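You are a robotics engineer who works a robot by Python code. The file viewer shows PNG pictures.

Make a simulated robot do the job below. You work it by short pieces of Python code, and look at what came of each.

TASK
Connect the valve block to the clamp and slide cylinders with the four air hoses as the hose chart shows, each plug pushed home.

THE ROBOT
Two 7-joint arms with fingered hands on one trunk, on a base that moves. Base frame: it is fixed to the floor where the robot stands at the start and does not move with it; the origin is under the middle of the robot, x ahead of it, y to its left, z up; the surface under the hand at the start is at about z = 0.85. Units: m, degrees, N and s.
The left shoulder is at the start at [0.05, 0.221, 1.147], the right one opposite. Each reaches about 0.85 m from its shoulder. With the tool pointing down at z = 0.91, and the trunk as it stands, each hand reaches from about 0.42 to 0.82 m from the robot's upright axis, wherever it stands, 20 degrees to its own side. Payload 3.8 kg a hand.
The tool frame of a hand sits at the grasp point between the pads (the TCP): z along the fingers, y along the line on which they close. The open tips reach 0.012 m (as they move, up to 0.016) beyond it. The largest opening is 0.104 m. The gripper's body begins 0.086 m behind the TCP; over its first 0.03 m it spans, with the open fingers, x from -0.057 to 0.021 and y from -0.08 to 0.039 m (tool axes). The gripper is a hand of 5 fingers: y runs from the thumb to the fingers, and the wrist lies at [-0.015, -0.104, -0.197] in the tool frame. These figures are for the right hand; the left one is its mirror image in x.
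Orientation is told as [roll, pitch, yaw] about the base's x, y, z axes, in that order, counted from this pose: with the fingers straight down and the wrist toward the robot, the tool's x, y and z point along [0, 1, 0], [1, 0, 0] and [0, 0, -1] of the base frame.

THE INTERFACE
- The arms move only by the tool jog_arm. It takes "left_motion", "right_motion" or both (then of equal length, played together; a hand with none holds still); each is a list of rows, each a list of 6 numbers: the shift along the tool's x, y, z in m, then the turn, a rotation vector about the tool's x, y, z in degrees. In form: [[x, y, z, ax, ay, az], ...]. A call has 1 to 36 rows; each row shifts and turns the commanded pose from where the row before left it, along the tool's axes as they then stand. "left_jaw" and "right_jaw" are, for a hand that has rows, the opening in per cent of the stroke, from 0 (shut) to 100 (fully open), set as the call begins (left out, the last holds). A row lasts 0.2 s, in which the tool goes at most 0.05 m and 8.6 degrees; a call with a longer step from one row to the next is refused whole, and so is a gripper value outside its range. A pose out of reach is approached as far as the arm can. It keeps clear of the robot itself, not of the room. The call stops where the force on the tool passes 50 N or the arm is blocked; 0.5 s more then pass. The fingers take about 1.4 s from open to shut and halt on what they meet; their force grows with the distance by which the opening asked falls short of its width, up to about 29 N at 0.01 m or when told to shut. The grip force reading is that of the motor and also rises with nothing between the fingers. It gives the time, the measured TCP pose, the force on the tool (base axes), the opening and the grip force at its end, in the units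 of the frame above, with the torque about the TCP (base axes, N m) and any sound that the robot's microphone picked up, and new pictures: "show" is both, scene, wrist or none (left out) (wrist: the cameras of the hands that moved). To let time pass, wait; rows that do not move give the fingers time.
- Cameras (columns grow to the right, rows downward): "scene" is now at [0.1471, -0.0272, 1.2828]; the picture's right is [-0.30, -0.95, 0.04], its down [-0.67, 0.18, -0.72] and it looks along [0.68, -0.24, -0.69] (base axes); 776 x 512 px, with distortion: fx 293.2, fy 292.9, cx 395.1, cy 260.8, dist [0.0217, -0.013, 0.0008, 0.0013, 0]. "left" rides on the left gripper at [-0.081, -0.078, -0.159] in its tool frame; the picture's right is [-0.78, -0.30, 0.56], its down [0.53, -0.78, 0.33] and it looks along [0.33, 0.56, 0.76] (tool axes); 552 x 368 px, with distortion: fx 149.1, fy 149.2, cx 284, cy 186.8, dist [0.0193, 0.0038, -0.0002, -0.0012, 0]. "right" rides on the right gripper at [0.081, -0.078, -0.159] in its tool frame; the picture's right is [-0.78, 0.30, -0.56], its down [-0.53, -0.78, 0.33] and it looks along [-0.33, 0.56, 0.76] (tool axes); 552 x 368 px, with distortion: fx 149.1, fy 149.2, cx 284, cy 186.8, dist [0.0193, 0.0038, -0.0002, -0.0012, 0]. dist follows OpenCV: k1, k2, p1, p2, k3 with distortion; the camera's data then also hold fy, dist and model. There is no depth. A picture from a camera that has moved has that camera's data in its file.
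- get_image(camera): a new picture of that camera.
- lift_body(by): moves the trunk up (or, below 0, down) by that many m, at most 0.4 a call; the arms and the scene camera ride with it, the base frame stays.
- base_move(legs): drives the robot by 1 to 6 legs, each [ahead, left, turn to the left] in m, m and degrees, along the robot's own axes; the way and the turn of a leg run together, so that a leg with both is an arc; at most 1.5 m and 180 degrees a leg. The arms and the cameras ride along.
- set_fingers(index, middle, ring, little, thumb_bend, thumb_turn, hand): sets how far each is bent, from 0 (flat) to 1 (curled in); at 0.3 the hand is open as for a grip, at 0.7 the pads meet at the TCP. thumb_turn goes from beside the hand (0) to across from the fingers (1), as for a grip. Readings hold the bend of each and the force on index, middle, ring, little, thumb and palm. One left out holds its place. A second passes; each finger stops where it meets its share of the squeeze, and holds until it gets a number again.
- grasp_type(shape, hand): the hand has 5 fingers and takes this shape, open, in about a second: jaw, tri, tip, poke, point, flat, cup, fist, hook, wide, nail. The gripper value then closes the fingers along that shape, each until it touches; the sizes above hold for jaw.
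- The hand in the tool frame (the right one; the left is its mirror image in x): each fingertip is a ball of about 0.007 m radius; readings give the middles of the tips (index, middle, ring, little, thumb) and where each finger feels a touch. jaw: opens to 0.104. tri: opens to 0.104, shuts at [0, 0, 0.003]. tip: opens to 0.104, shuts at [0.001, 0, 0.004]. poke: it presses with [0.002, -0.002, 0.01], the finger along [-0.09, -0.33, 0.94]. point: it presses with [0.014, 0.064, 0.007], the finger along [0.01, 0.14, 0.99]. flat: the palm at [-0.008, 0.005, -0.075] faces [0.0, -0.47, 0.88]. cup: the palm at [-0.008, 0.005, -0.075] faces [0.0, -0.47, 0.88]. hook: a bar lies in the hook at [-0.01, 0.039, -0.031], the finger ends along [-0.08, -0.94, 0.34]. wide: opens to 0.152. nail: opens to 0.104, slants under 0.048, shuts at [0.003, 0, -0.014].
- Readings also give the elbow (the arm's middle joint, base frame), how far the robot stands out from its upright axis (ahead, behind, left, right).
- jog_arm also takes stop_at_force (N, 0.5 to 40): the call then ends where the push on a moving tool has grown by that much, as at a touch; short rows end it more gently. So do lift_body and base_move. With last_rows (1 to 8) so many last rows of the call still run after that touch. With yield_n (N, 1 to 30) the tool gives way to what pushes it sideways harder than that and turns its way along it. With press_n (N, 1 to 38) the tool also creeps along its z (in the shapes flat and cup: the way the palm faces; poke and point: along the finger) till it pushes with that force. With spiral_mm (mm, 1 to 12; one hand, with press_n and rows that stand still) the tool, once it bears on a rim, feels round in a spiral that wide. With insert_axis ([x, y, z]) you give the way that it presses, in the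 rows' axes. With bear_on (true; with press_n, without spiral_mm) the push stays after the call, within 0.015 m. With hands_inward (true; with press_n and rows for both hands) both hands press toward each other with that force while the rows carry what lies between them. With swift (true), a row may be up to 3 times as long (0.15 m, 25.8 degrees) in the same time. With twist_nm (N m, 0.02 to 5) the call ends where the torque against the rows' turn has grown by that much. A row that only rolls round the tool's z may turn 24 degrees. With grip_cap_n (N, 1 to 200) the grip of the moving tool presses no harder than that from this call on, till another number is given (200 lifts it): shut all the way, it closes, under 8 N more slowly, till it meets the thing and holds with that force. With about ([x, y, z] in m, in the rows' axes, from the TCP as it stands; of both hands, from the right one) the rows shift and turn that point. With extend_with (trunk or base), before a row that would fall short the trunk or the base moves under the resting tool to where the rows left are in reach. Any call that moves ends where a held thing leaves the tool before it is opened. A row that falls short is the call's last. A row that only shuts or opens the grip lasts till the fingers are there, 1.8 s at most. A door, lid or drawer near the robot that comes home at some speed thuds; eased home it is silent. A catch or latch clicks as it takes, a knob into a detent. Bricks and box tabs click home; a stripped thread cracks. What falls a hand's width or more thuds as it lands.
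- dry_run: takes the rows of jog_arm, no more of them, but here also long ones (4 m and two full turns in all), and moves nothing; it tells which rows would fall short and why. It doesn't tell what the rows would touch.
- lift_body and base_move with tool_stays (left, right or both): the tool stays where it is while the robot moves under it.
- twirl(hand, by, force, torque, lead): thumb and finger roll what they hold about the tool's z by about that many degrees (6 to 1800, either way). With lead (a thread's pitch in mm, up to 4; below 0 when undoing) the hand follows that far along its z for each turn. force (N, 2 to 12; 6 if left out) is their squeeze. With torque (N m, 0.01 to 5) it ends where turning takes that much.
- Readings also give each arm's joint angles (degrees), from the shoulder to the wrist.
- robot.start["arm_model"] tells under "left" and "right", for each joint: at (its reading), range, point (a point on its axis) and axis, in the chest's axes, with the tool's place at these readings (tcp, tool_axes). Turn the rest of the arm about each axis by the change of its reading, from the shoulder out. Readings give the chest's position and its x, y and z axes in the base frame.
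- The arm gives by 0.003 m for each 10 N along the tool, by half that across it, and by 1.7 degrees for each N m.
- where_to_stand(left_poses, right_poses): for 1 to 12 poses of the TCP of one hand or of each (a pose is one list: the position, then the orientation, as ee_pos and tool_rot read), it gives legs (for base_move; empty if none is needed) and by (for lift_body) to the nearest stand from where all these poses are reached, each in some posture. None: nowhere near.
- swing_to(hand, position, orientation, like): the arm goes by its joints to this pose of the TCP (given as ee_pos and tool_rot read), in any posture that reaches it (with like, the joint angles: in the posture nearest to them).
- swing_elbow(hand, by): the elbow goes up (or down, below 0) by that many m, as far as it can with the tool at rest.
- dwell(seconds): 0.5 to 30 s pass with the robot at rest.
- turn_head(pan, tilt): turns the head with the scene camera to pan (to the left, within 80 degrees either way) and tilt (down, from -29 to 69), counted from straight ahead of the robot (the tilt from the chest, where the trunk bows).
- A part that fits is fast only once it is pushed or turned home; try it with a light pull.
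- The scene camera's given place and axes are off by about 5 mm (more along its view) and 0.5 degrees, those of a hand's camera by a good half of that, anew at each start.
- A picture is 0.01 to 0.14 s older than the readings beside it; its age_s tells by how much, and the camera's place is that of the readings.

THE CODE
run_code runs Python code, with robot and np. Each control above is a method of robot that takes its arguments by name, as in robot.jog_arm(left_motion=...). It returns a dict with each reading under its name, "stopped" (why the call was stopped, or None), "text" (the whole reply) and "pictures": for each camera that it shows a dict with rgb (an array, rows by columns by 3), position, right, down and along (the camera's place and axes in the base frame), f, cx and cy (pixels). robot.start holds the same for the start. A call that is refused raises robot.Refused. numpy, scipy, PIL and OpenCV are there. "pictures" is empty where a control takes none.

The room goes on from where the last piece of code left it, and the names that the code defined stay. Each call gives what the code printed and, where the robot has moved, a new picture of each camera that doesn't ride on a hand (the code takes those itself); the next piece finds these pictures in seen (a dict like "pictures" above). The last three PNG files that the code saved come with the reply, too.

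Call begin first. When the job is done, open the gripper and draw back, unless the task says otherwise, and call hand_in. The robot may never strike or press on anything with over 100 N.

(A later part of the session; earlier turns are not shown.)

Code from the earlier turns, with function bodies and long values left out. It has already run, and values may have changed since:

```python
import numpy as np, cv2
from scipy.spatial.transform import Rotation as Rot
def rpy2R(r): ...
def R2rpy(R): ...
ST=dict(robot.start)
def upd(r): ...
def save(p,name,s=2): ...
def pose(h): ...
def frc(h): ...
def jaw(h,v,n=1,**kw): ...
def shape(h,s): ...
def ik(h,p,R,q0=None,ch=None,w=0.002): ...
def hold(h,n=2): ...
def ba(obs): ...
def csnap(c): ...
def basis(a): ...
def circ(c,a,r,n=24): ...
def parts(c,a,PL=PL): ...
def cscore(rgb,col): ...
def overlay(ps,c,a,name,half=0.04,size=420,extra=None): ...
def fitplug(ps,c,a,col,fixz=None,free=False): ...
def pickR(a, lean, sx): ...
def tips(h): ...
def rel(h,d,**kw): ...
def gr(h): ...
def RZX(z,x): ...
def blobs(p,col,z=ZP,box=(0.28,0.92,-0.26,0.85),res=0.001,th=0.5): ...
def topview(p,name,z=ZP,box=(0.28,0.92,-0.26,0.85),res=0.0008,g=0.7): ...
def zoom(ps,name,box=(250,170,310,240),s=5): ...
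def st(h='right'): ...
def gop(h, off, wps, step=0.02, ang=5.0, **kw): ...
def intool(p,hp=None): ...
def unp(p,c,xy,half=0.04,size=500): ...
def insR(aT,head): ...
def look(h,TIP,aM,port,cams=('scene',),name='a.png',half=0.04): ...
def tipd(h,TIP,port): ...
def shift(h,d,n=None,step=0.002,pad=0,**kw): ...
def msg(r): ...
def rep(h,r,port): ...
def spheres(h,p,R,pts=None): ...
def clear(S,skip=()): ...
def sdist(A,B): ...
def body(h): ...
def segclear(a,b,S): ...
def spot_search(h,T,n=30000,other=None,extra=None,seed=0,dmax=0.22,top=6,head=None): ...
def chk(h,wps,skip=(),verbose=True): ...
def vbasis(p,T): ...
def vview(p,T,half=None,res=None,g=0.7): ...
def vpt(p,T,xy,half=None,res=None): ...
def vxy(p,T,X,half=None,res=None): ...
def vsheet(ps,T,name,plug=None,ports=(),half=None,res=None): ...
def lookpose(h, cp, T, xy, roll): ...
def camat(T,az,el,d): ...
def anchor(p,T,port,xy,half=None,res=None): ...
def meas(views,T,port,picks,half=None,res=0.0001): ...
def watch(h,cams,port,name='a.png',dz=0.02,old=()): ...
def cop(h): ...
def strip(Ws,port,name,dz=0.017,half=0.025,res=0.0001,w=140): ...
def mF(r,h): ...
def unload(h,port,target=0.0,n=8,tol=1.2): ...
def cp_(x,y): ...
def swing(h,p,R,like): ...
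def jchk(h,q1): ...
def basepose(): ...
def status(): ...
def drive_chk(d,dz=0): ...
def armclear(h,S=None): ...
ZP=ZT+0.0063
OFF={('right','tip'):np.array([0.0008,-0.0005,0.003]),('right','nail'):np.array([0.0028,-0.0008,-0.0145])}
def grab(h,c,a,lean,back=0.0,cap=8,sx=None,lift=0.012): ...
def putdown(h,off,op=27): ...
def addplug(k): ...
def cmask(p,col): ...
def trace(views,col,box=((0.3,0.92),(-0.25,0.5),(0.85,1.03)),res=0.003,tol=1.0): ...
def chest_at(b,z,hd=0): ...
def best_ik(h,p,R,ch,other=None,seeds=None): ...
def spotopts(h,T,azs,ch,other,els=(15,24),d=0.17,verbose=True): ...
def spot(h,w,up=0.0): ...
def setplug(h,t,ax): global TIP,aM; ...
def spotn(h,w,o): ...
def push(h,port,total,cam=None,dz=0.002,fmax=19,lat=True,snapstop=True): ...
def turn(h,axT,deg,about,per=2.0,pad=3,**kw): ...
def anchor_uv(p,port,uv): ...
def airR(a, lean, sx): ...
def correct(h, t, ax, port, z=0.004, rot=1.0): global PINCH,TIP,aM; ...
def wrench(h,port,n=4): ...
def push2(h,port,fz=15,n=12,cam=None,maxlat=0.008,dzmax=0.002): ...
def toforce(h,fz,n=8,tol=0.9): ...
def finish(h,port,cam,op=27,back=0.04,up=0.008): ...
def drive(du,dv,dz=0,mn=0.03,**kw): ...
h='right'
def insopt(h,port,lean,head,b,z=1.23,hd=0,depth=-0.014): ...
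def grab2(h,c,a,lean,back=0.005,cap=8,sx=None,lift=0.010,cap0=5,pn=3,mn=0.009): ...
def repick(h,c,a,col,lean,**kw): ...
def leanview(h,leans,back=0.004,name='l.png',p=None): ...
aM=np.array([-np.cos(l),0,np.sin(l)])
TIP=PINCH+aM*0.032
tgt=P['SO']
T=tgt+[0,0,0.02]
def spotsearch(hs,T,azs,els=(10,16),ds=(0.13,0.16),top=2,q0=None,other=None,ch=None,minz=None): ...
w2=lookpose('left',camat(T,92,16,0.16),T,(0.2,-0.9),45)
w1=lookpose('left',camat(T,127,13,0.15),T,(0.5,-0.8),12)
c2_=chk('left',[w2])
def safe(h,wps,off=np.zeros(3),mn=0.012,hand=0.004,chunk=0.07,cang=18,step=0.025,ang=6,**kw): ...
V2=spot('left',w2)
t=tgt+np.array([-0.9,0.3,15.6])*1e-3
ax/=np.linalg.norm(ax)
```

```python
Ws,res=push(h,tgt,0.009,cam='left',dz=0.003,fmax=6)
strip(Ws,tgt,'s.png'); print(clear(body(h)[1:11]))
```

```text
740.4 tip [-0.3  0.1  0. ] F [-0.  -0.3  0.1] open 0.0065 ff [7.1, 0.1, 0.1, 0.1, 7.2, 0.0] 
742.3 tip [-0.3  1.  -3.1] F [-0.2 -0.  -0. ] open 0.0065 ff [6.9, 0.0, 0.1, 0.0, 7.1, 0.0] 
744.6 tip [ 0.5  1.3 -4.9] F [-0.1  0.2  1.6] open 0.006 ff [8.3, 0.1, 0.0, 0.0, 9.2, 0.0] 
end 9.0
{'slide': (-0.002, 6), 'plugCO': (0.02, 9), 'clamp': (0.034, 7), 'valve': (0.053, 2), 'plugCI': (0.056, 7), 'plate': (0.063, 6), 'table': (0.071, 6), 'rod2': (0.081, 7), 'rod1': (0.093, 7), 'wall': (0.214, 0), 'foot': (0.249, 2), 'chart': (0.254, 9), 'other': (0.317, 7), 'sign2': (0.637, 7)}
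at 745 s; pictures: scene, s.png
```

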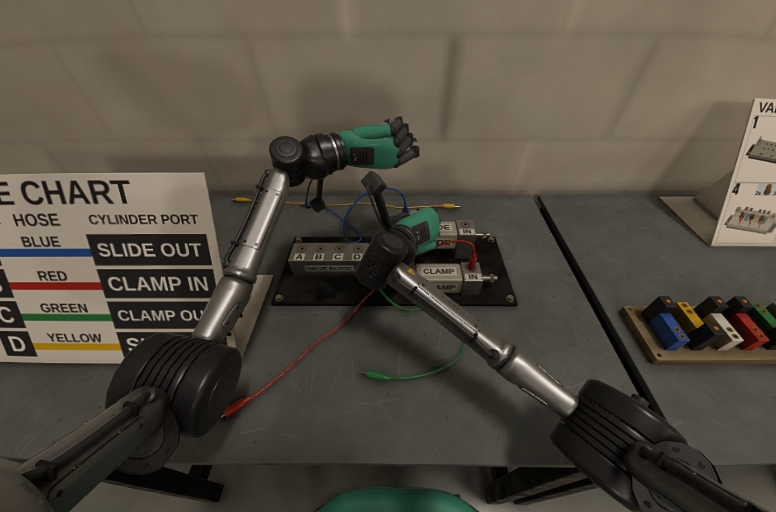

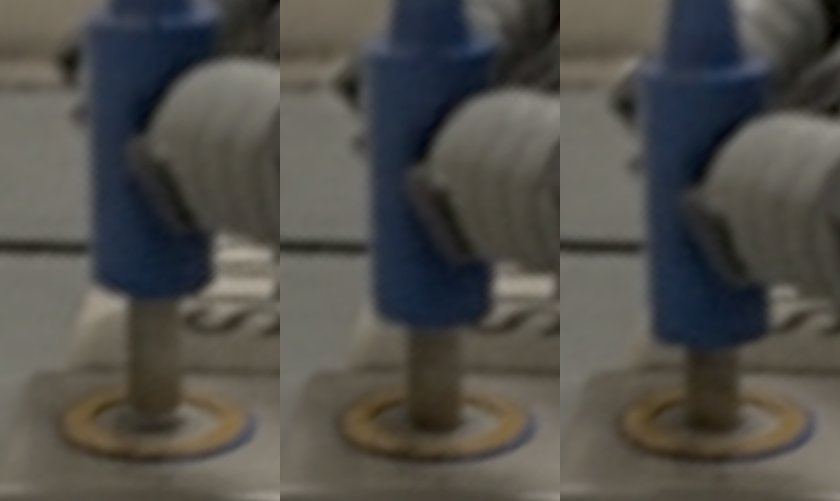

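```python
PINCH=np.array([0.001,-0.002,-0.0097])
Ws,res=push2(h,tgt,fz=12,n=5,cam='left')
strip(Ws,tgt,'s.png'); st(h)
```

```text
747.1 tip [ 0.7 -0.1 -6.3] F [-0.2 -0.5  3.2] Mj [ 0.02 -0.02] lat [0. 0.] ff [15.1, 0.0, 0.0, 0.1, 15.2, 0.0]  
749.0 tip [-0.2  0.1 -9.1] F [-0.2  0.9  4.1] Mj [-0.04  0.01] lat [0. 0.] ff [14.9, 0.1, 0.4, 0.1, 15.4, 0.0]  
750.9 tip [  0.2  -0.6 -10.1] F [-0.3 -0.9  4.5] Mj [-0.01  0.05] lat [0.2 0.7] ff [15.6, 0.0, 1.1, 0.0, 15.0, 0.0]  
752.8 tip [  0.4  -0.3 -10.4] F [-1.9 -2.5 10. ] Mj [-0.03  0.03] lat [1.3 1. ] ff [17.4, 0.0, 3.1, 0.0, 15.7, 0.1]  
finger
752.8 None 0.0052 16.0 [17.4, 0.0, 3.1, 0.0, 15.7, 0.1] [[0.0007, 0.0039, -0.0079], None, [-0.0337, 0.0062, -0.041], None, [-0.0005, -0.0074, -0.0079]]
at 753 s; pictures: scene, s.png
```

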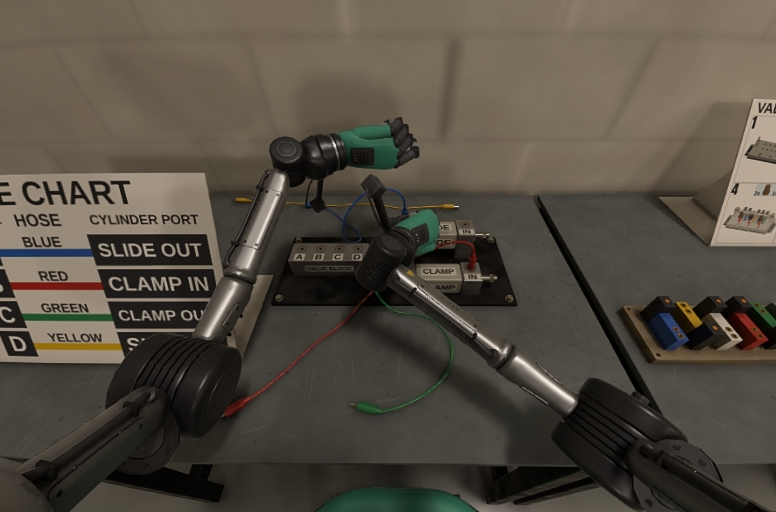

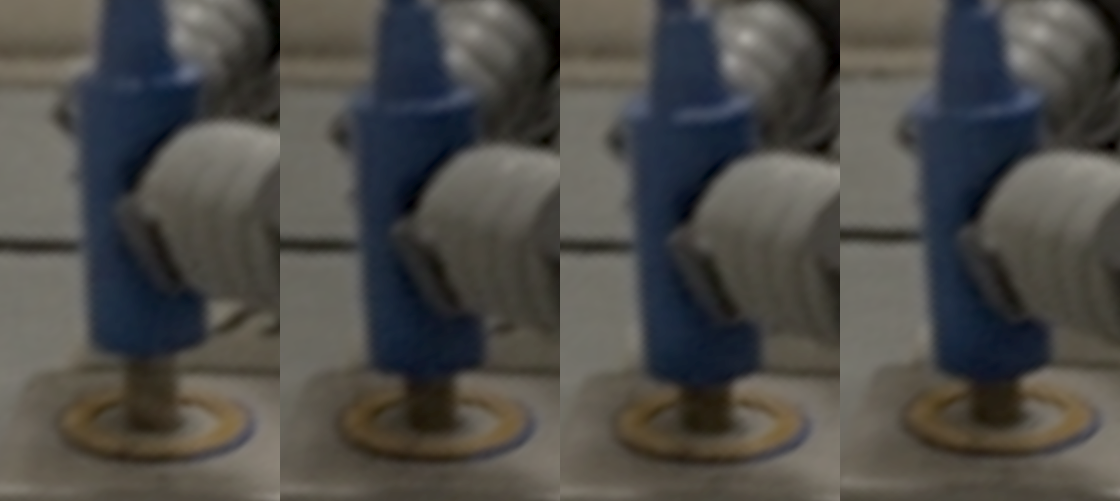

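```python
PINCH=np.array([0.0003,-0.002,-0.0082])
p,R=pose(h); R1=R@Rot.from_rotvec([0,np.radians(-10),0]).as_matrix(); p1=p+R@PINCH-R1@PINCH
S=spheres(h,p1,R1,ik(h,p1,R1)[3]); print(sdist(S,body('left')),list(clear(S[1:]).items())[:3])
jaw(h,0,1,grip_cap_n=11); shift(h,[0,0,0.0015],step=0.001,pad=1); print(frc(h)); st(h)
Ws=[csnap('left')]
for k in range(2):
    r=turn(h,[0,1,0],-5,PINCH,per=1.7,pad=2); rep(h,r,tgt); Ws.append(csnap('left'))
aM=Rot.from_rotvec([0,np.radians(10),0]).apply(aM); TIP=PINCH+Rot.from_rotvec([0,np.radians(10),0]).apply(TIP-PINCH)
strip(Ws,tgt,'s.png'); st(h); print(tipd(h,TIP,tgt))
```

```text
0.04009128316132464 [('slide', (0.002, 6)), ('plugCO', (0.014, 11)), ('clamp', (0.036, 6))]
[-2.338  -0.5601  4.6   ]
757.0 None 0.0054 11.1 [11.6, 0.1, 5.4, 0.0, 12.4, 0.0] [[0.0016, 0.0045, -0.0093], None, [-0.0337, 0.0117, -0.0364], None, [0.0009, -0.0073, -0.0089]]
758.1 tip [ -0.7   0.1 -10.9] F [ 0.5 -1.   5.1] open 0.0059 ff [14.1, 0.0, 0.0, 0.1, 12.7, 0.0] 
759.2 tip [ -2.9  -0.1 -10.2] F [ 0.2 -0.8  4.1] open 0.0055 ff [14.0, 0.0, 0.0, 0.0, 13.3, 0.0] 
759.2 None 0.0055 11.4 [14.0, 0.0, 0.0, 0.0, 13.3, 0.0] [[0.001, 0.0051, -0.0086], None, None, None, [0.0014, -0.0081, -0.0087]]
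[  1.3   1.4 -10.8]
at 759 s; pictures: scene, s.png
```

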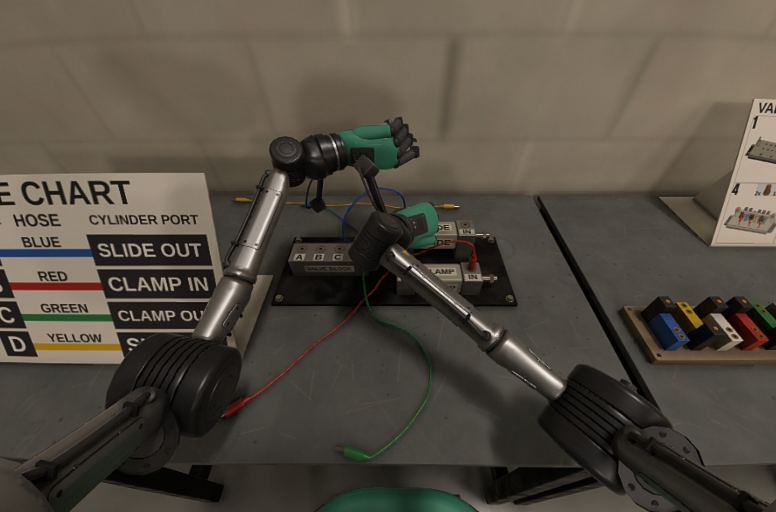

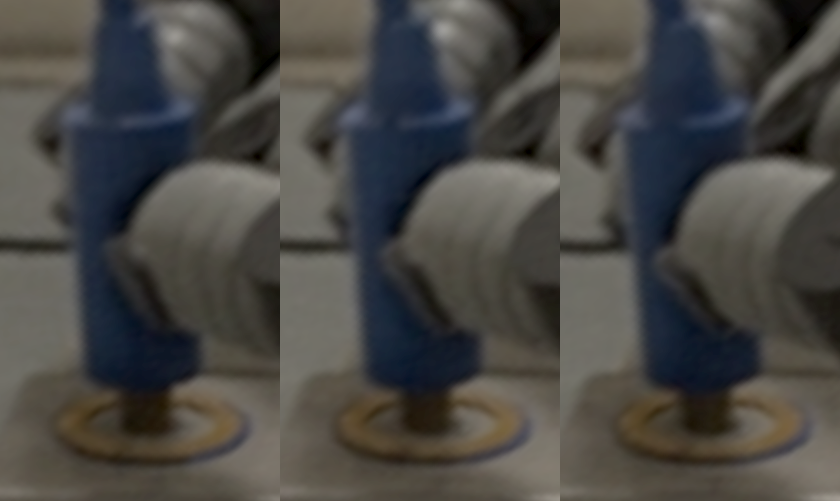

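```python
jaw(h,0,1,grip_cap_n=13)
shift(h,[-0.001,-0.0003,-0.001],step=0.001)
Ws,res=push2(h,tgt,fz=15,n=6,cam='left',dzmax=0.003)
strip(Ws,tgt,'s.png'); st(h)
topview(csnap('scene'),'t.png',box=(0.24,0.92,-0.26,0.6))
```

```text
765.1 tip [ -2.1  -0.2 -13.7] F [-3.   0.7  3.8] Mj [ 0.05 -0.02] lat [-1.  -1.2] ff [14.4, 0.0, 0.0, 0.0, 16.3, 0.1]  
767.4 tip [ -2.6   0.2 -14.7] F [-2.4  0.4  8.9] Mj [ 0.05 -0.02] lat [-1.5 -2.2] ff [15.0, 0.0, 0.0, 0.0, 16.1, 0.0]  
769.7 tip [ -3.5  -0.9 -16.8] F [-0.7  0.8 10.8] Mj [-0.02  0.05] lat [-1.9 -3.3] ff [15.2, 0.0, 1.5, 0.0, 16.3, 0.1]  
772.0 tip [ -3.6  -1.1 -16.2] F [-2.3  0.7 15.7] Mj [-0.19  0.2 ] lat [-0.9 -2.8] ff [15.2, 0.1, 7.0, 0.0, 16.0, 0.0]  
finger
772.0 None 0.0055 12.6 [15.2, 0.1, 7.0, 0.0, 16.0, 0.0] [[0.0014, 0.0043, -0.008], None, [-0.0326, 0.0167, -0.0294], None, [0.0037, -0.0088, -0.0089]]
at 772 s; pictures: scene, s.png, t.png
```

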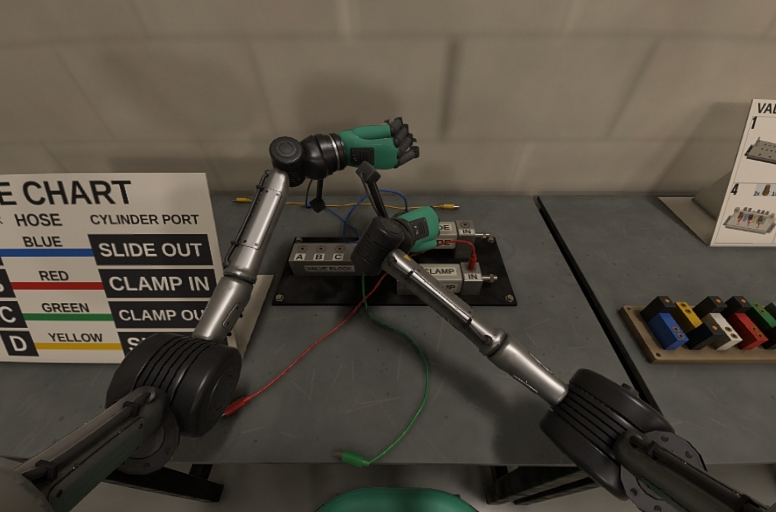

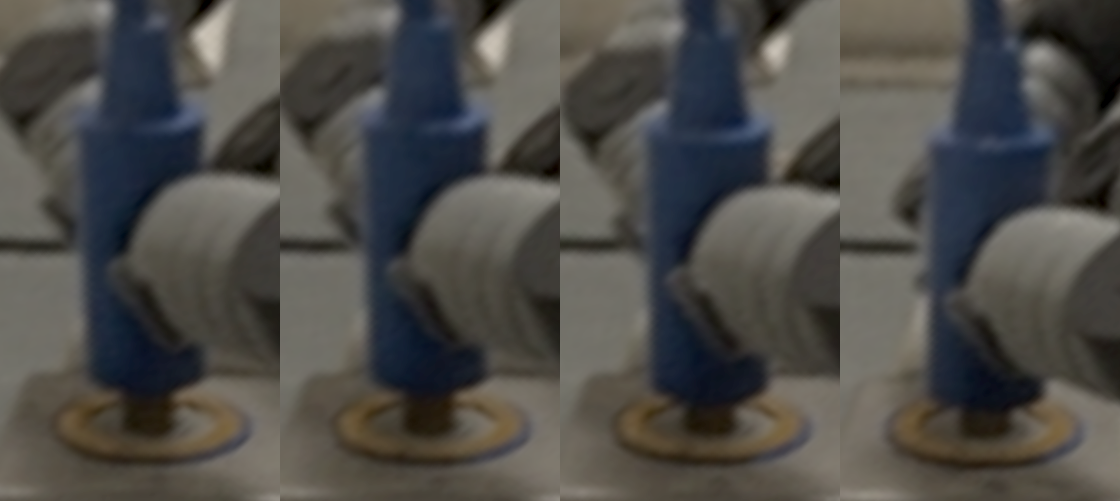

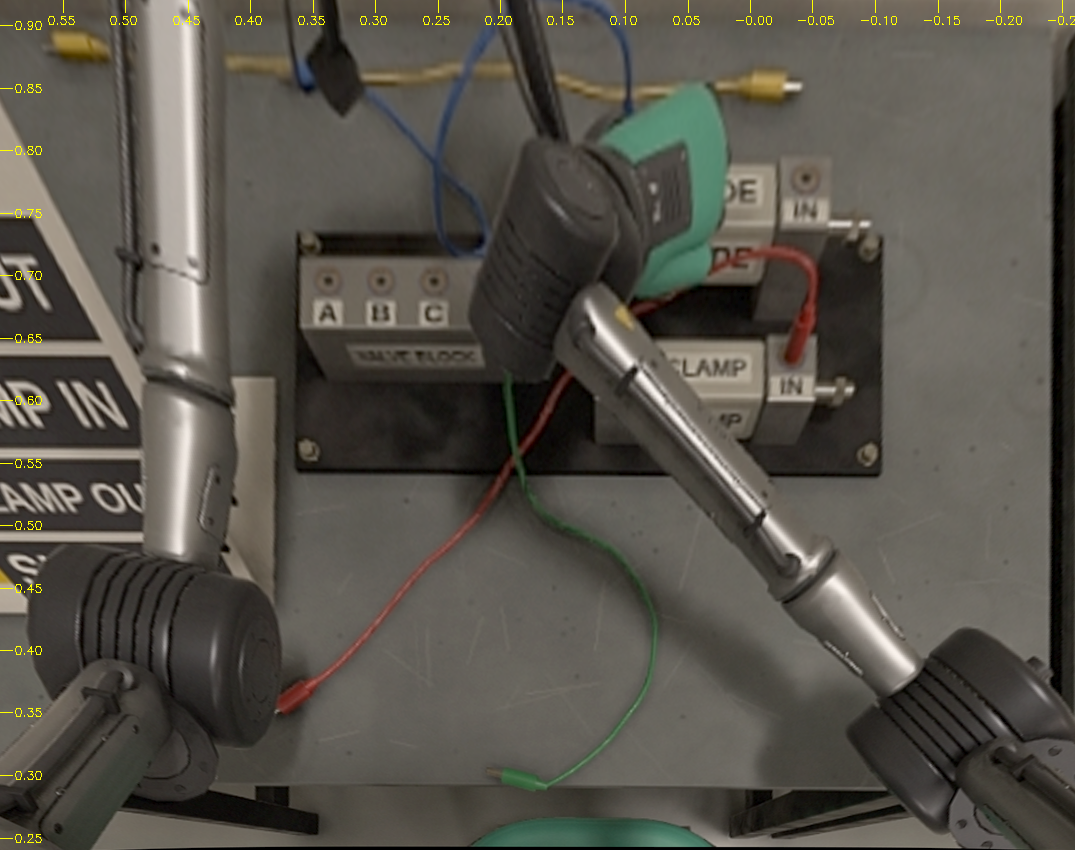

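```python
PINCH=np.array([0.002,-0.002,-0.0085])
p,R=pose(h); R1=R@Rot.from_rotvec([0,np.radians(-9),0]).as_matrix(); p1=p+R@PINCH-R1@PINCH
S=spheres(h,p1,R1,ik(h,p1,R1)[3]); d_=sdist(S,body('left')); print(d_,list(clear(S[1:]).items())[:3])
if d_>0.012:
    shift(h,[0.0005,0,0.003],step=0.001,pad=1); print(frc(h)); st(h)
    Ws=[csnap('left')]
    r=turn(h,[0,1,0],-9,PINCH,per=1.8,pad=2); rep(h,r,tgt); Ws.append(csnap('left'))
    aM=Rot.from_rotvec([0,np.radians(9),0]).apply(aM); TIP=PINCH+Rot.from_rotvec([0,np.radians(9),0]).apply(TIP-PINCH)
    W2,res=push2(h,tgt,fz=17,n=4,cam='left',dzmax=0.003)
    strip(Ws+W2,tgt,'s.png'); st(h)
```

```text
0.019227311179593955 [('slide', (0.006, 6)), ('plugCO', (0.021, 11)), ('clamp', (0.036, 6))]
[-2.6623 -0.4026  8.9   ]
773.1 None 0.0054 12.8 [14.7, 0.0, 3.1, 0.0, 15.4, 0.0] [[0.0014, 0.0044, -0.008], None, [-0.0333, 0.0163, -0.0301], None, [0.0029, -0.0078, -0.0085]]
774.6 tip [ -4.5  -2.3 -16.6] F [-0.9  0.4 10.1] open 0.0059 ff [15.4, 0.1, 0.0, 0.0, 17.3, 0.0] 
777.5 tip [ -2.2  -1.4 -21.3] F [1.  2.4 9.8] Mj [ 0.02 -0.03] lat [-1.2 -0.2] ff [14.5, 0.0, 0.1, 0.0, 16.8, 0.0]  
779.8 tip [ -2.3  -1.4 -22.5] F [ 1.3  1.9 10.4] Mj [-0.03  0.02] lat [-1.8 -0.6] ff [14.2, 0.1, 0.7, 0.0, 16.6, 0.1] SNAP 
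snap
779.8 None 0.006 12.9 [14.2, 0.1, 0.7, 0.0, 16.6, 0.1] [[0.0032, 0.0036, -0.0094], None, [-0.0324, 0.0179, -0.0292], None, [0.0032, -0.009, -0.0088]]
at 780 s; pictures: scene, s.png
```

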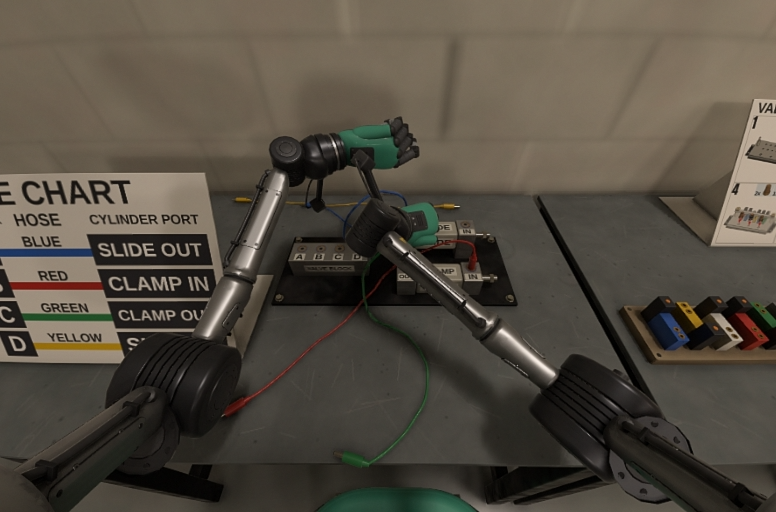

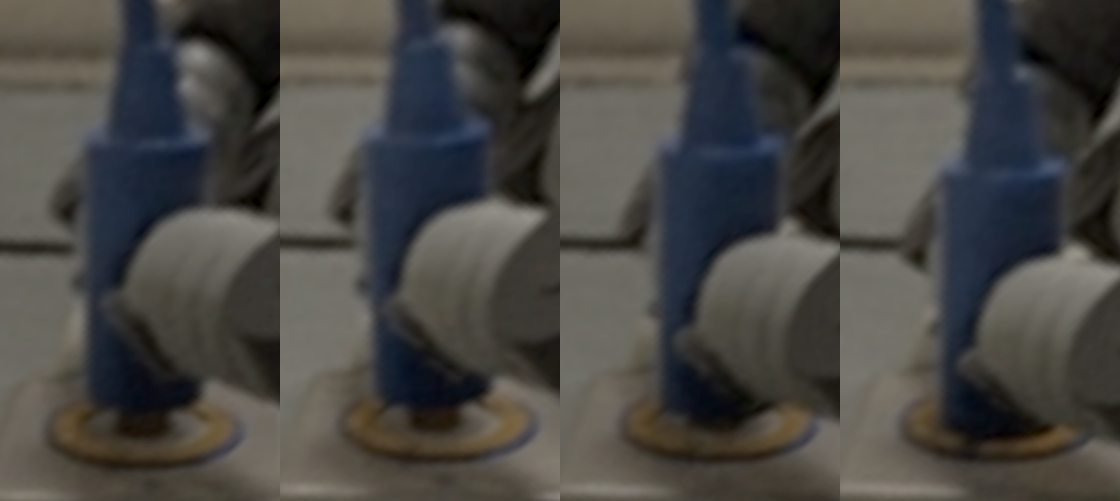

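```python
p,R=pose(h); S=body(h); S[:,:3]+=-R[:,2]*0.04+[0,0,0.008]; print(sdist(S,body('left')))
S=body(h); S[:,:3]+=[0,0,0.012]; print(sdist(S,body('left')))
Ws=finish(h,tgt,'left',back=0.04,up=0.0); addplug('SO')
strip(Ws,tgt,'s.png'); status()
```

```text
0.0543758794947312
0.021928672510145387
toforce -2.5 [-1.3  0.6 -3.1] 0.0045
toforce 4.0 [-0.8 -0.3  4.9] 0.0057
789.3 tip [ -2.5  -1.7 -22.9] F [-0.2  0.   1.3] open 0.0274 ff [0.0, 0.0, 2.6, 0.1, 0.1, 0.0] 
791.3 tip [-27.8  -9.2   4.6] F [ 0.3 -0.4  0.4] open 0.0274 ff [0.0, 0.0, 0.1, 0.1, 0.0, 0.1] 
base (array([0.0942, 0.1272]), -0.40000000000000213) chest [0.0926 0.1276 1.1984] [-0.27, 0.186]
left [0.7918 0.1187 1.0755] [  93.    5. -115.] [46.5, 4.7, -14.2, 72.4, 85.1, -52.1, -158.1] [('chart', (0.013, 18)), ('valve', (0.059, 15)), ('table', (0.074, 20))]
right [0.6717 0.0976 0.9531] [ 41.  -2. -70.] [41.0, 3.5, -47.9, 96.2, -24.3, -101.3, 119.9] [('plugSO', (0.005, 0)), ('slide', (0.018, 0)), ('plugCO', (0.025, 7))]
arm-arm 0.05
at 791 s; pictures: scene, s.png
```

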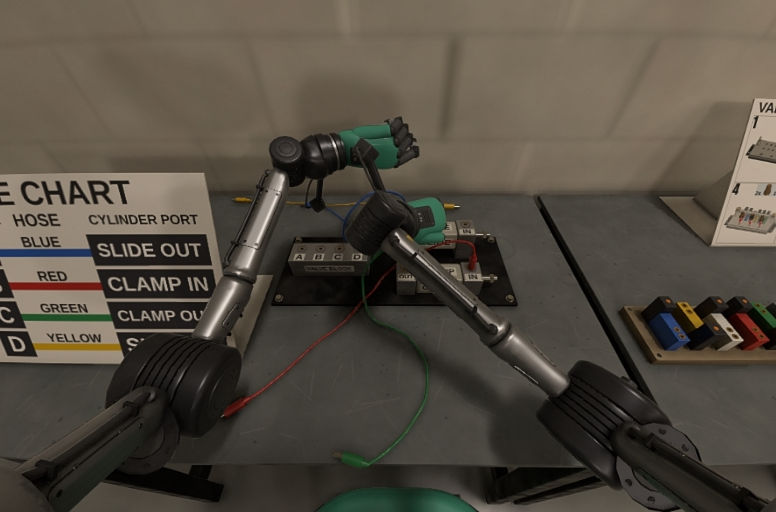

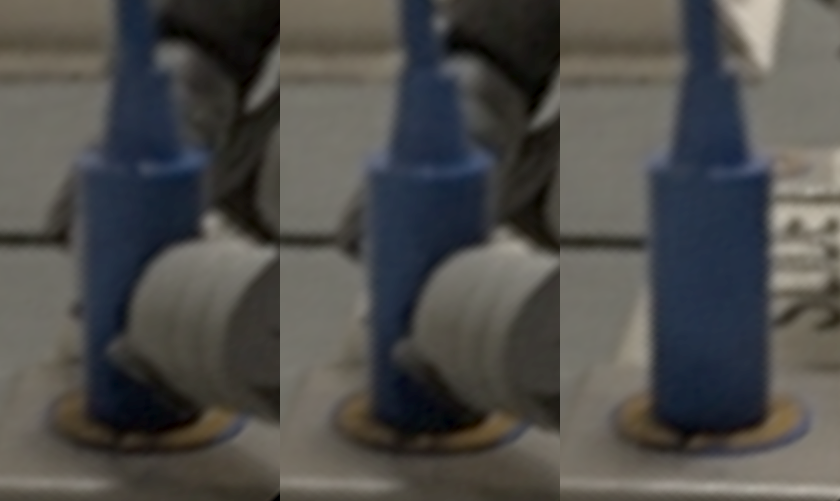

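```python
p,R=pose(h)
ok=safe(h,[(p-R[:,2]*0.05+[0,-0.01,0.01],None),([0.60,0.0,1.07],rpy2R([35,-5,-45])),([0.56,-0.10,1.10],rpy2R([10,-15,5]))],hand=0.0)
p,R=pose('left')
wl=[(p+[0,-0.02,0.08],R),([0.72,0.20,1.20],rpy2R([55,-30,-72])),([0.56,0.28,1.25],rpy2R([30,-28,-50]))]
chk('left',wl)
ok=safe('left',wl,mn=0.010); status()
topview(csnap('scene'),'t.png',box=(0.24,0.92,-0.26,0.6))
```

```text
right p [ 0.5596 -0.1023  1.1   ] [ 10.1 -14.7   4.9] q [29.0, 48.5, 0.4, 133.5, 52.4, -87.5, 33.8] clr (0.116, 'table', 20) 0.227 ff [0.1, 0.0, 0.1, 0.0, 0.1, 0.1]
chk [('chart', (0.02, 18)), ('table', (0.062, 20)), ('valve', (0.084, 15))] arm-arm 0.206 ikerr 0.0 q [  55.   -1.    3.  134.   26. -114.  -28.] | every row is in reach
left p [0.5609 0.2799 1.2507] [ 30.7 -27.9 -50.2] q [55.3, 18.6, -3.2, 134.4, 40.3, -104.2, -13.3] clr (0.076, 'chart', 20) 0.283 ff [0.0, 0.0, 0.1, 0.1, 0.1, 0.0]
base (array([0.0942, 0.1272]), -0.40000000000000213) chest [0.0915 0.1282 1.1992] [-0.27, 0.186]
left [0.5609 0.2799 1.2507] [ 31. -28. -50.] [55.3, 18.6, -3.2, 134.4, 40.3, -104.2, -13.3] [('chart', (0.076, 20)), ('table', (0.12, 20)), ('foot', (0.125, 20))]
right [ 0.5603 -0.1007  1.1008] [ 10. -15.   5.] [29.1, 48.4, 0.2, 133.5, 52.3, -87.5, 33.9] [('table', (0.117, 20)), ('other', (0.119, 20)), ('plugCI', (0.171, 0))]
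arm-arm 0.283
at 808 s; pictures: scene, t.png
```

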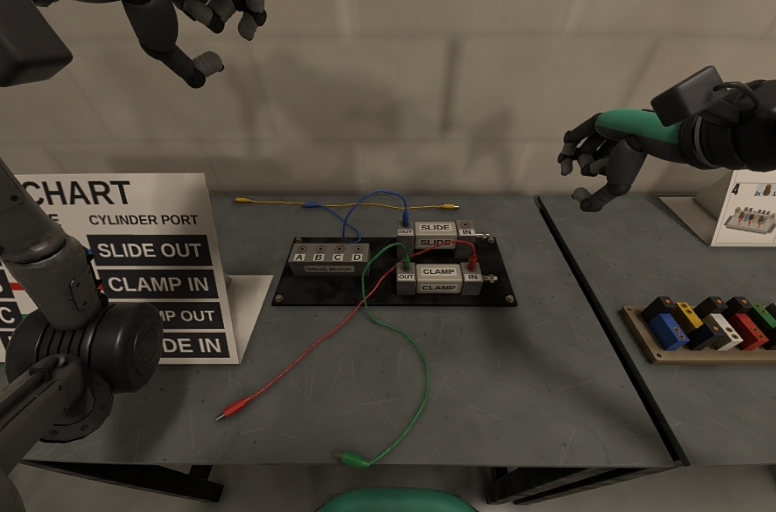

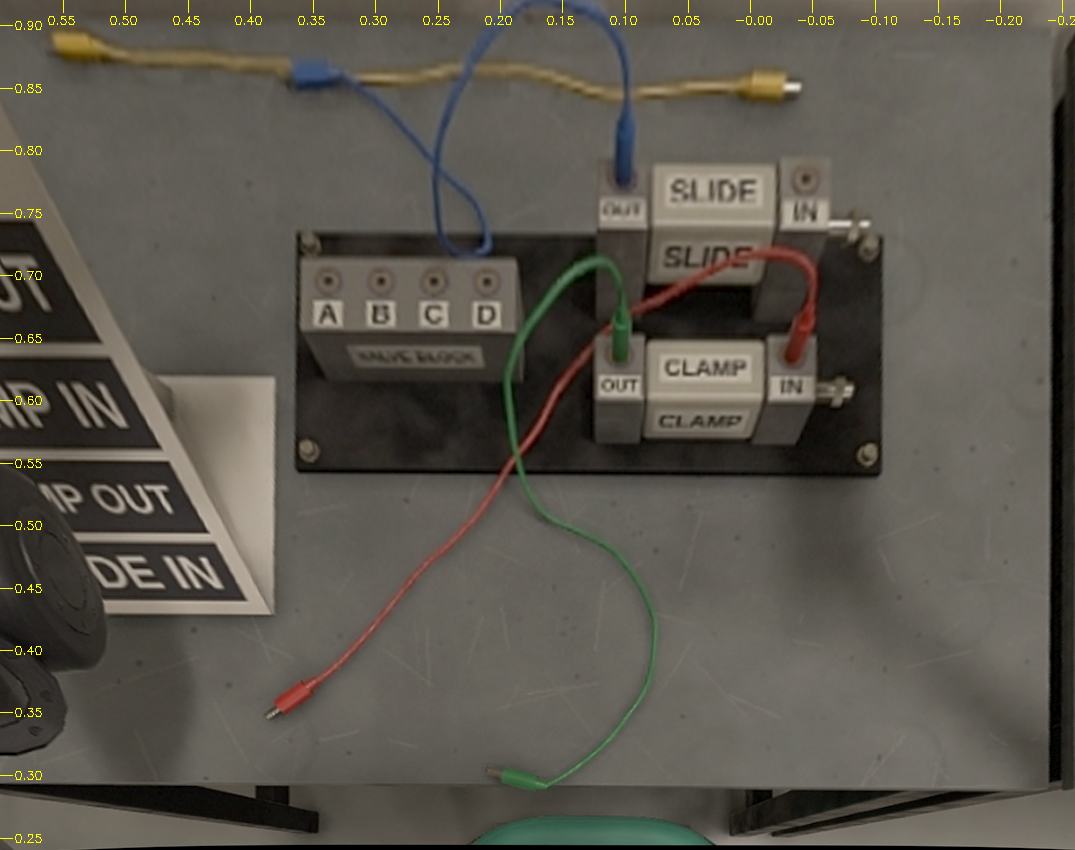

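```python
drive(-0.24,0.06,0,mn=0.03)
shape(h,'tip'); jaw(h,28); off=OFF[(h,'tip')]
S0=csnap('scene')
c,a,_=fitplug([S0],np.array([0.297,0.183,ZP]),[0.2,1,0],'green',fixz=ZP); print(c,a)
Rv=pickR(a,0,1)
ok=safe(h,[([0.32,0.10,1.02],rpy2R([5,-8,0])),(c+[0,0,0.05],Rv)],off); hold(h)
W=[S0,csnap(h)]
c,a,_=fitplug(W,c,a,'green',fixz=ZP); print(c,a); overlay(W,c,a,'o.png',extra=[np.array([0.283,v,0.85]) for v in (0.16,0.18,0.2,0.22)])
```

```text
None 
base (array([-0.1436,  0.1884]), -0.7000000000000028) chest [-0.1493  0.1885  1.1991] [-0.27, 0.186]
left [0.3197 0.3397 1.2508] [ 30. -28. -50.] [55.3, 18.5, -3.0, 134.3, 40.4, -104.3, -13.1] [('table', (0.177, 20)), ('chart', (0.282, 0)), ('foot', (0.286, 20))]
right [ 0.3193 -0.0395  1.1011] [ 10. -15.   5.] [29.1, 48.4, 0.2, 133.5, 52.3, -87.5, 33.9] [('table', (0.245, 0)), ('other', (0.277, 7)), ('plugCI', (0.299, 1))]
arm-arm 0.282
[0.298  0.1841 0.8563] [0.2347 0.9721 0.    ]
right p [0.2995 0.1836 0.9044] [ -0.2   0.1 -13.8] q [42.3, 14.7, -56.9, 113.9, 4.5, -108.7, 69.0] clr (0.112, 'table', 11) 0.146 ff [0.1, 0.0, 0.0, 0.0, 0.1, 0.0]
[0.2981 0.1845 0.8563] [0.2314 0.9729 0.    ]
at 819 s; pictures: scene, o.png
```

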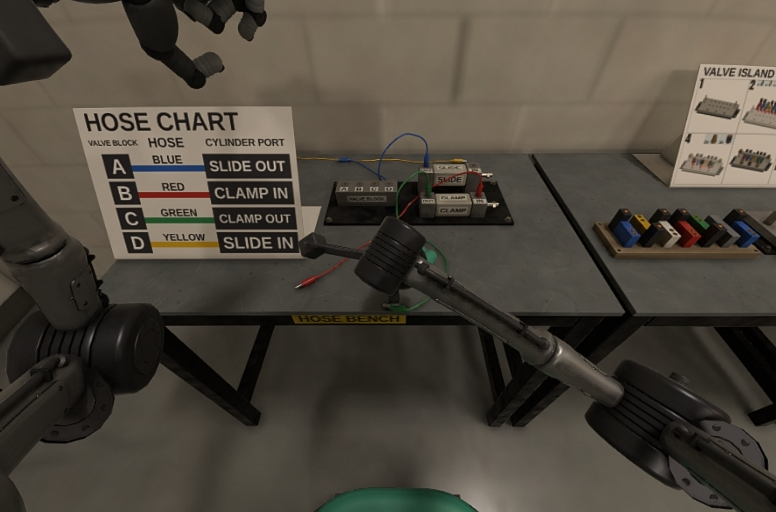

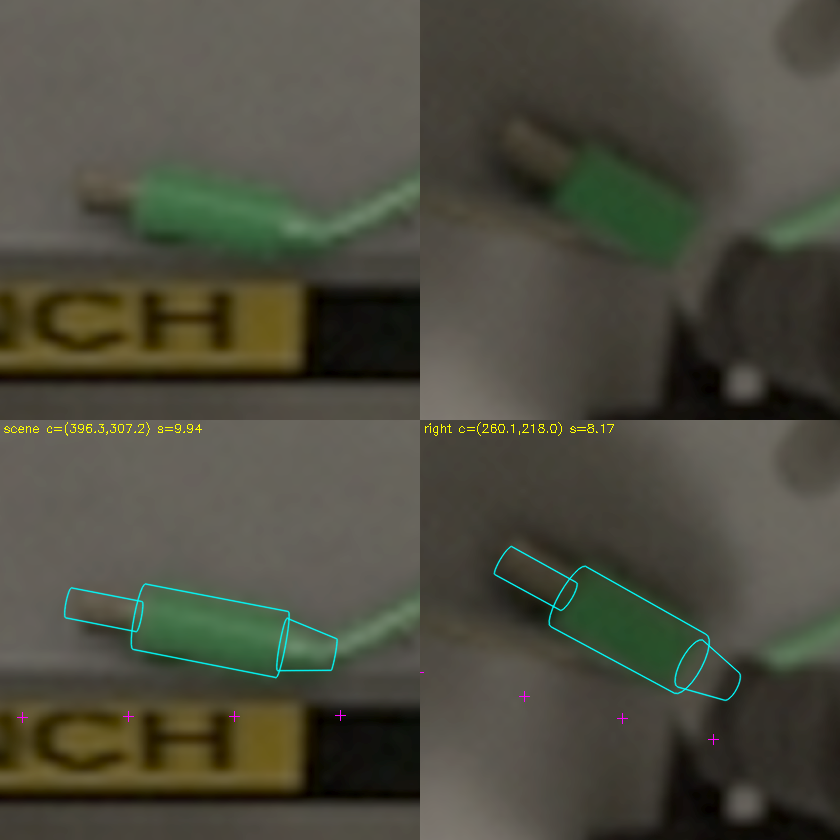

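```python
Rv=pickR(a,0,1); g=c+[-0.002,0,0]
gop(h,off,[(g+[0,0,0.012],Rv)],step=0.008,quiet=True,stop_at_force=3); hold(h)
p,R=pose(h); e=g-(p+R@off); print(e)
r=shift(h,[e[0]*0.7,e[1]*0.7,-0.0145],step=0.002,stop_at_force=1.5); print(r['stopped'],tips(h)[[0,4]],r[h+'_finger forces'])
if r['stopped']: shift(h,[0,0,0.0005],pad=1)
Z0=csnap(h)
jaw(h,0,5,grip_cap_n=8); st(h); Z1=csnap(h)
if ST['right_opening']>0.004 and ST['right_grasp_force']>3:
    shift(h,[0.02,0,0.004],step=0.004,pad=1); st(h)
zoom([Z0,Z1,csnap(h)],'g.png',s=6)
```

```text
[ 0.0016 -0.     -0.0129]
stopped in row 8 (right hand): the force on the tool changed by as much as was asked; the commanded pose now lies on the row's line, as far along as the tool got [[0.3158 0.1788 0.8575]
 [0.2739 0.188  0.8597]] [1.8, 0.0, 0.0, 0.0, 0.0, 0.1]
826.4 None 0.0091 8.2 [6.7, 0.1, 0.0, 0.0, 6.4, 0.0] [[0.0006, 0.0069, 0.0041], None, None, None, [0.0, -0.0055, 0.0036]]
827.9 None 0.0091 8.8 [6.6, 0.1, 0.0, 0.1, 6.3, 0.0] [[0.0003, 0.0064, 0.0043], None, None, None, [0.0, -0.006, 0.0035]]
at 828 s; pictures: scene, g.png
```

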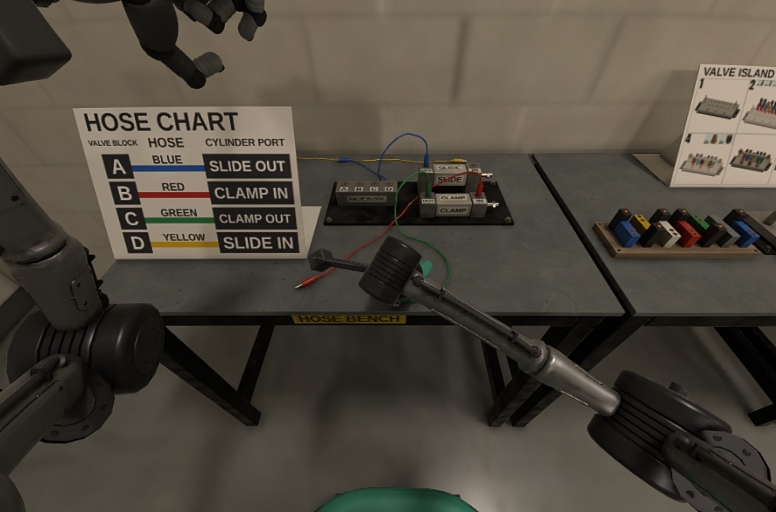

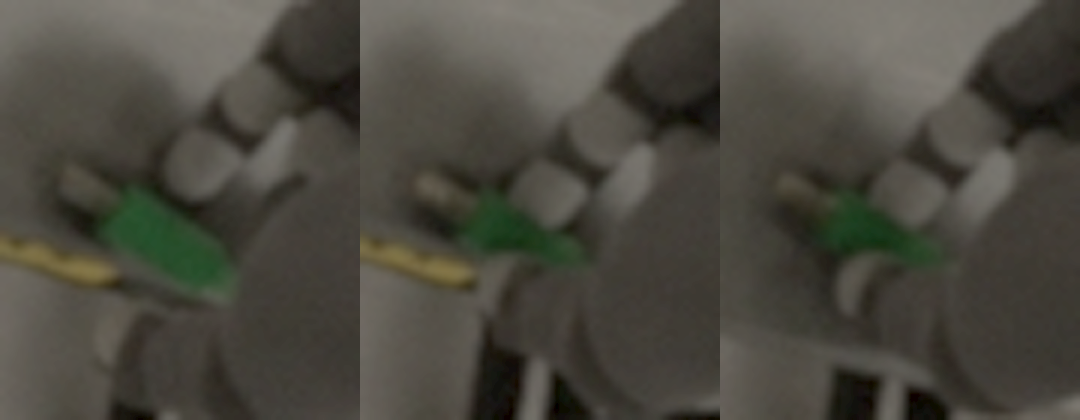

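```python
Rv=pickR([0,1,0],0,1)
ok=safe(h,[([0.37,0.14,0.866],Rv),([0.41,0.08,0.866],Rv),([0.425,0.13,0.866],Rv)],off,step=0.02); st(h)
putdown(h,off,op=28)
ok=safe(h,[([0.42,0.10,1.0],Rv),([0.34,-0.04,1.10],rpy2R([10,-15,5]))],off)
topview(csnap('scene'),'t.png',box=(0.24,0.92,-0.26,0.6))
```

```text
right p [0.4255 0.1299 0.8665] [ 0.  -0.1 -0.3] q [47.9, 20.2, -50.4, 92.2, 17.2, -80.4, 48.2] clr (0.075, 'table', 11) 0.211 ff [6.4, 0.0, 0.0, 0.0, 5.9, 0.0]
832.5 None 0.009 7.6 [6.4, 0.0, 0.0, 0.0, 5.9, 0.0] [[0.0015, 0.0073, 0.0037], None, None, None, [-0.0008, -0.0062, 0.0046]]
right p [ 0.3399 -0.0401  1.1002] [  9.9 -15.2   4.9] q [32.7, 50.0, -3.7, 129.9, 52.4, -84.8, 33.7] clr (0.271, 'table', 20) 0.285 ff [0.0, 0.1, 0.0, 0.1, 0.1, 0.0]
at 844 s; pictures: scene, t.png
```

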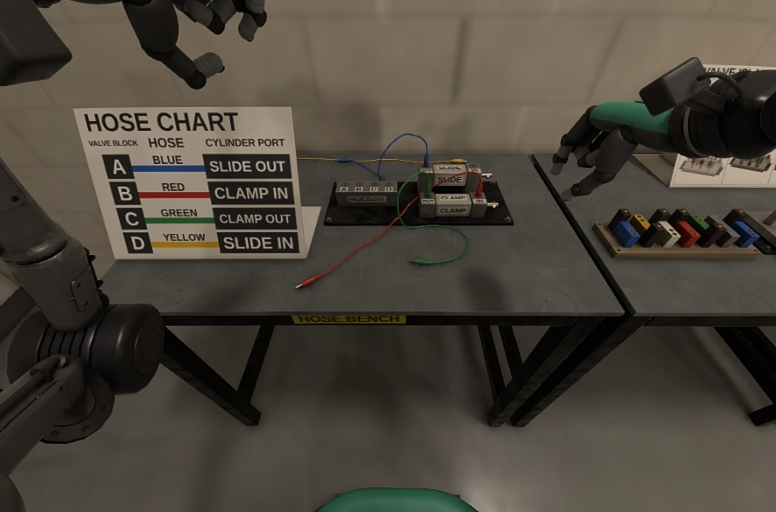

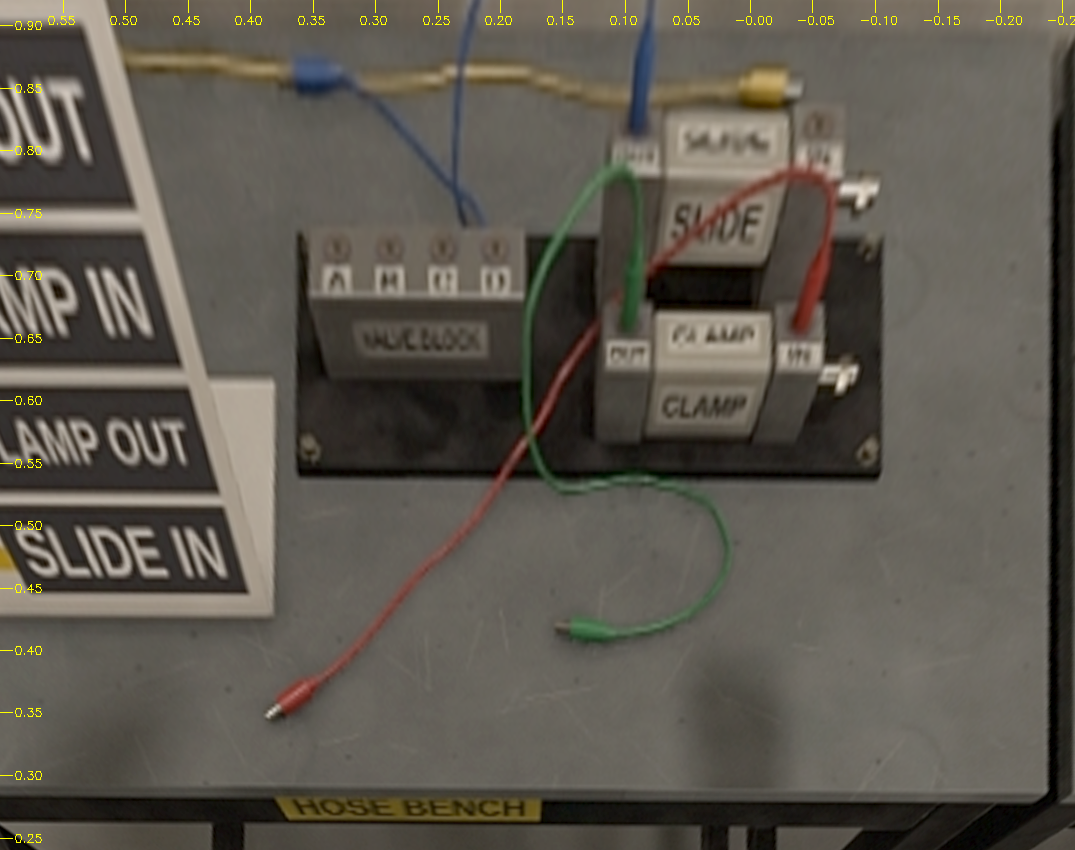

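```python
b=basepose()[0]
drive(0.0,0.13-b[1],0,mn=0.03)
b=basepose()[0]
drive(0.095-b[0],0.13-b[1],-0.05,mn=0.03)
S0=csnap('scene'); jaw(h,26)
c,a,_=fitplug([S0],np.array([0.853,-0.012,ZP]),[0,-1,0],'yellow',fixz=ZP); print(c,a)
wps=[([0.72,-0.08,1.08],rpy2R([5,-15,5])),(c+[-0.01,0,0.12],rpy2R([0,-5,0])),(c+[0,0,0.045],rpy2R([0,-3,0]))]
chk(h,wps)
```

```text
None 
base (array([-0.1418,  0.1292]), -0.6000000000000014) chest [-0.1483  0.1303  1.1988] [-0.271, 0.186]
left [0.3222 0.2834 1.2507] [ 30. -28. -50.] [55.1, 18.5, -3.0, 134.3, 40.4, -104.2, -13.1] [('table', (0.176, 20)), ('foot', (0.285, 20)), ('chart', (0.286, 20))]
right [ 0.3387 -0.0994  1.1047] [ 10. -15.   5.] [32.7, 49.9, -3.6, 129.8, 52.6, -84.8, 33.8] [('other', (0.242, 7)), ('table', (0.249, 0)), ('plugCI', (0.294, 1))]
arm-arm 0.288
None 
None 
base (array([0.0963, 0.1319]), -0.6000000000000014) chest [0.1075 0.1309 1.1478] [-0.221, 0.236]
left [0.5605 0.282  1.2029] [ 30. -28. -50.] [61.0, 36.1, -8.3, 136.6, 52.1, -95.2, -0.3] [('chart', (0.073, 20)), ('table', (0.101, 20)), ('foot', (0.11, 20))]
right [ 0.578  -0.0989  1.0537] [ 10. -15.   5.] [33.7, 53.9, -1.9, 132.7, 55.2, -83.7, 36.5] [('table', (0.084, 20)), ('other', (0.094, 20)), ('plugCI', (0.127, 0))]
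arm-arm 0.287
[ 0.8536 -0.0137  0.8563] [-0.0105 -0.9999  0.    ]
chk [('wall', (0.016, 4)), ('other', (0.037, 20)), ('table', (0.045, 0))] arm-arm 0.216 ikerr 0.0 q [ 77.   9. -42.  43.  28. -63.  22.] | every row is in reach
at 850 s; pictures: scene
```

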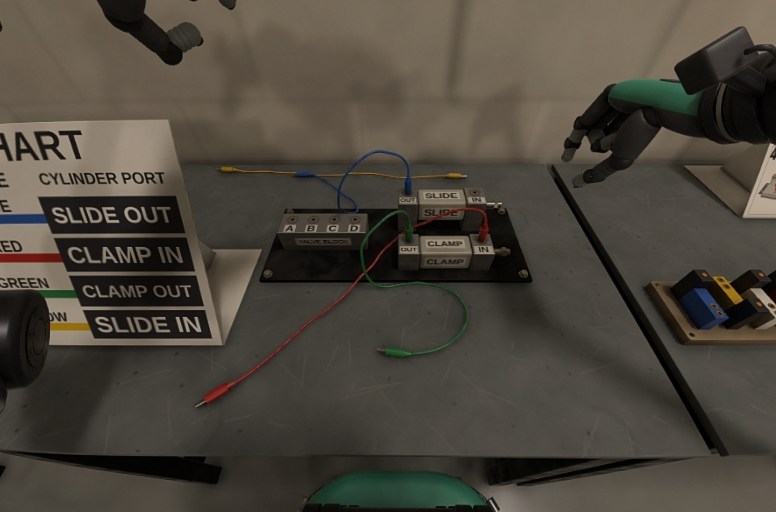

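```python
ok=safe(h,wps,off); hold(h)
W=[S0,csnap(h)]
c,a,_=fitplug(W,c,a,'yellow',fixz=ZP); print(c,a); overlay(W,c,a,'o.png')
if ok and abs(c[0]-0.853)<0.004:
    G=grab(h,c,a,0,back=0.0,cap=9,lift=0.006)
```

```text
right p [ 0.8545 -0.0127  0.9006] [ 0.1 -2.7  0.2] q [77.7, 8.1, -41.4, 41.2, 28.7, -62.6, 20.6] clr (0.031, 'wall', 11) 0.279 ff [0.1, 0.1, 0.0, 0.0, 0.1, 0.1]
[ 0.8519 -0.0114  0.8563] [-0.0782 -0.9969  0.    ]
right p [ 0.8501 -0.0114  0.8869] [-0.3 -0.1 -4.6] q [79.0, 5.4, -42.2, 35.8, 26.3, -63.5, 25.1] clr (0.033, 'wall', 11) 0.286 ff [0.0, 0.0, 0.0, 0.1, 0.0, 0.1]
err [ -1.1   0.1 -10.5]
touch z [0.8581 0.8589] True [1.3, 0.0, 0.1, 0.0, 0.0, 0.0]
865.1 None 0.0058 8.9 [9.9, 0.1, 0.1, 0.0, 9.0, 0.0] [[0.0014, 0.0046, 0.0051], None, None, None, [0.0002, -0.0075, 0.0041]]
866.0 None 0.0057 9.1 [8.6, 0.0, 0.1, 0.0, 8.2, 0.1] [[0.0016, 0.0047, 0.0055], None, None, None, [0.0005, -0.0074, 0.0055]]
at 866 s; pictures: scene, o.png, g.png
```

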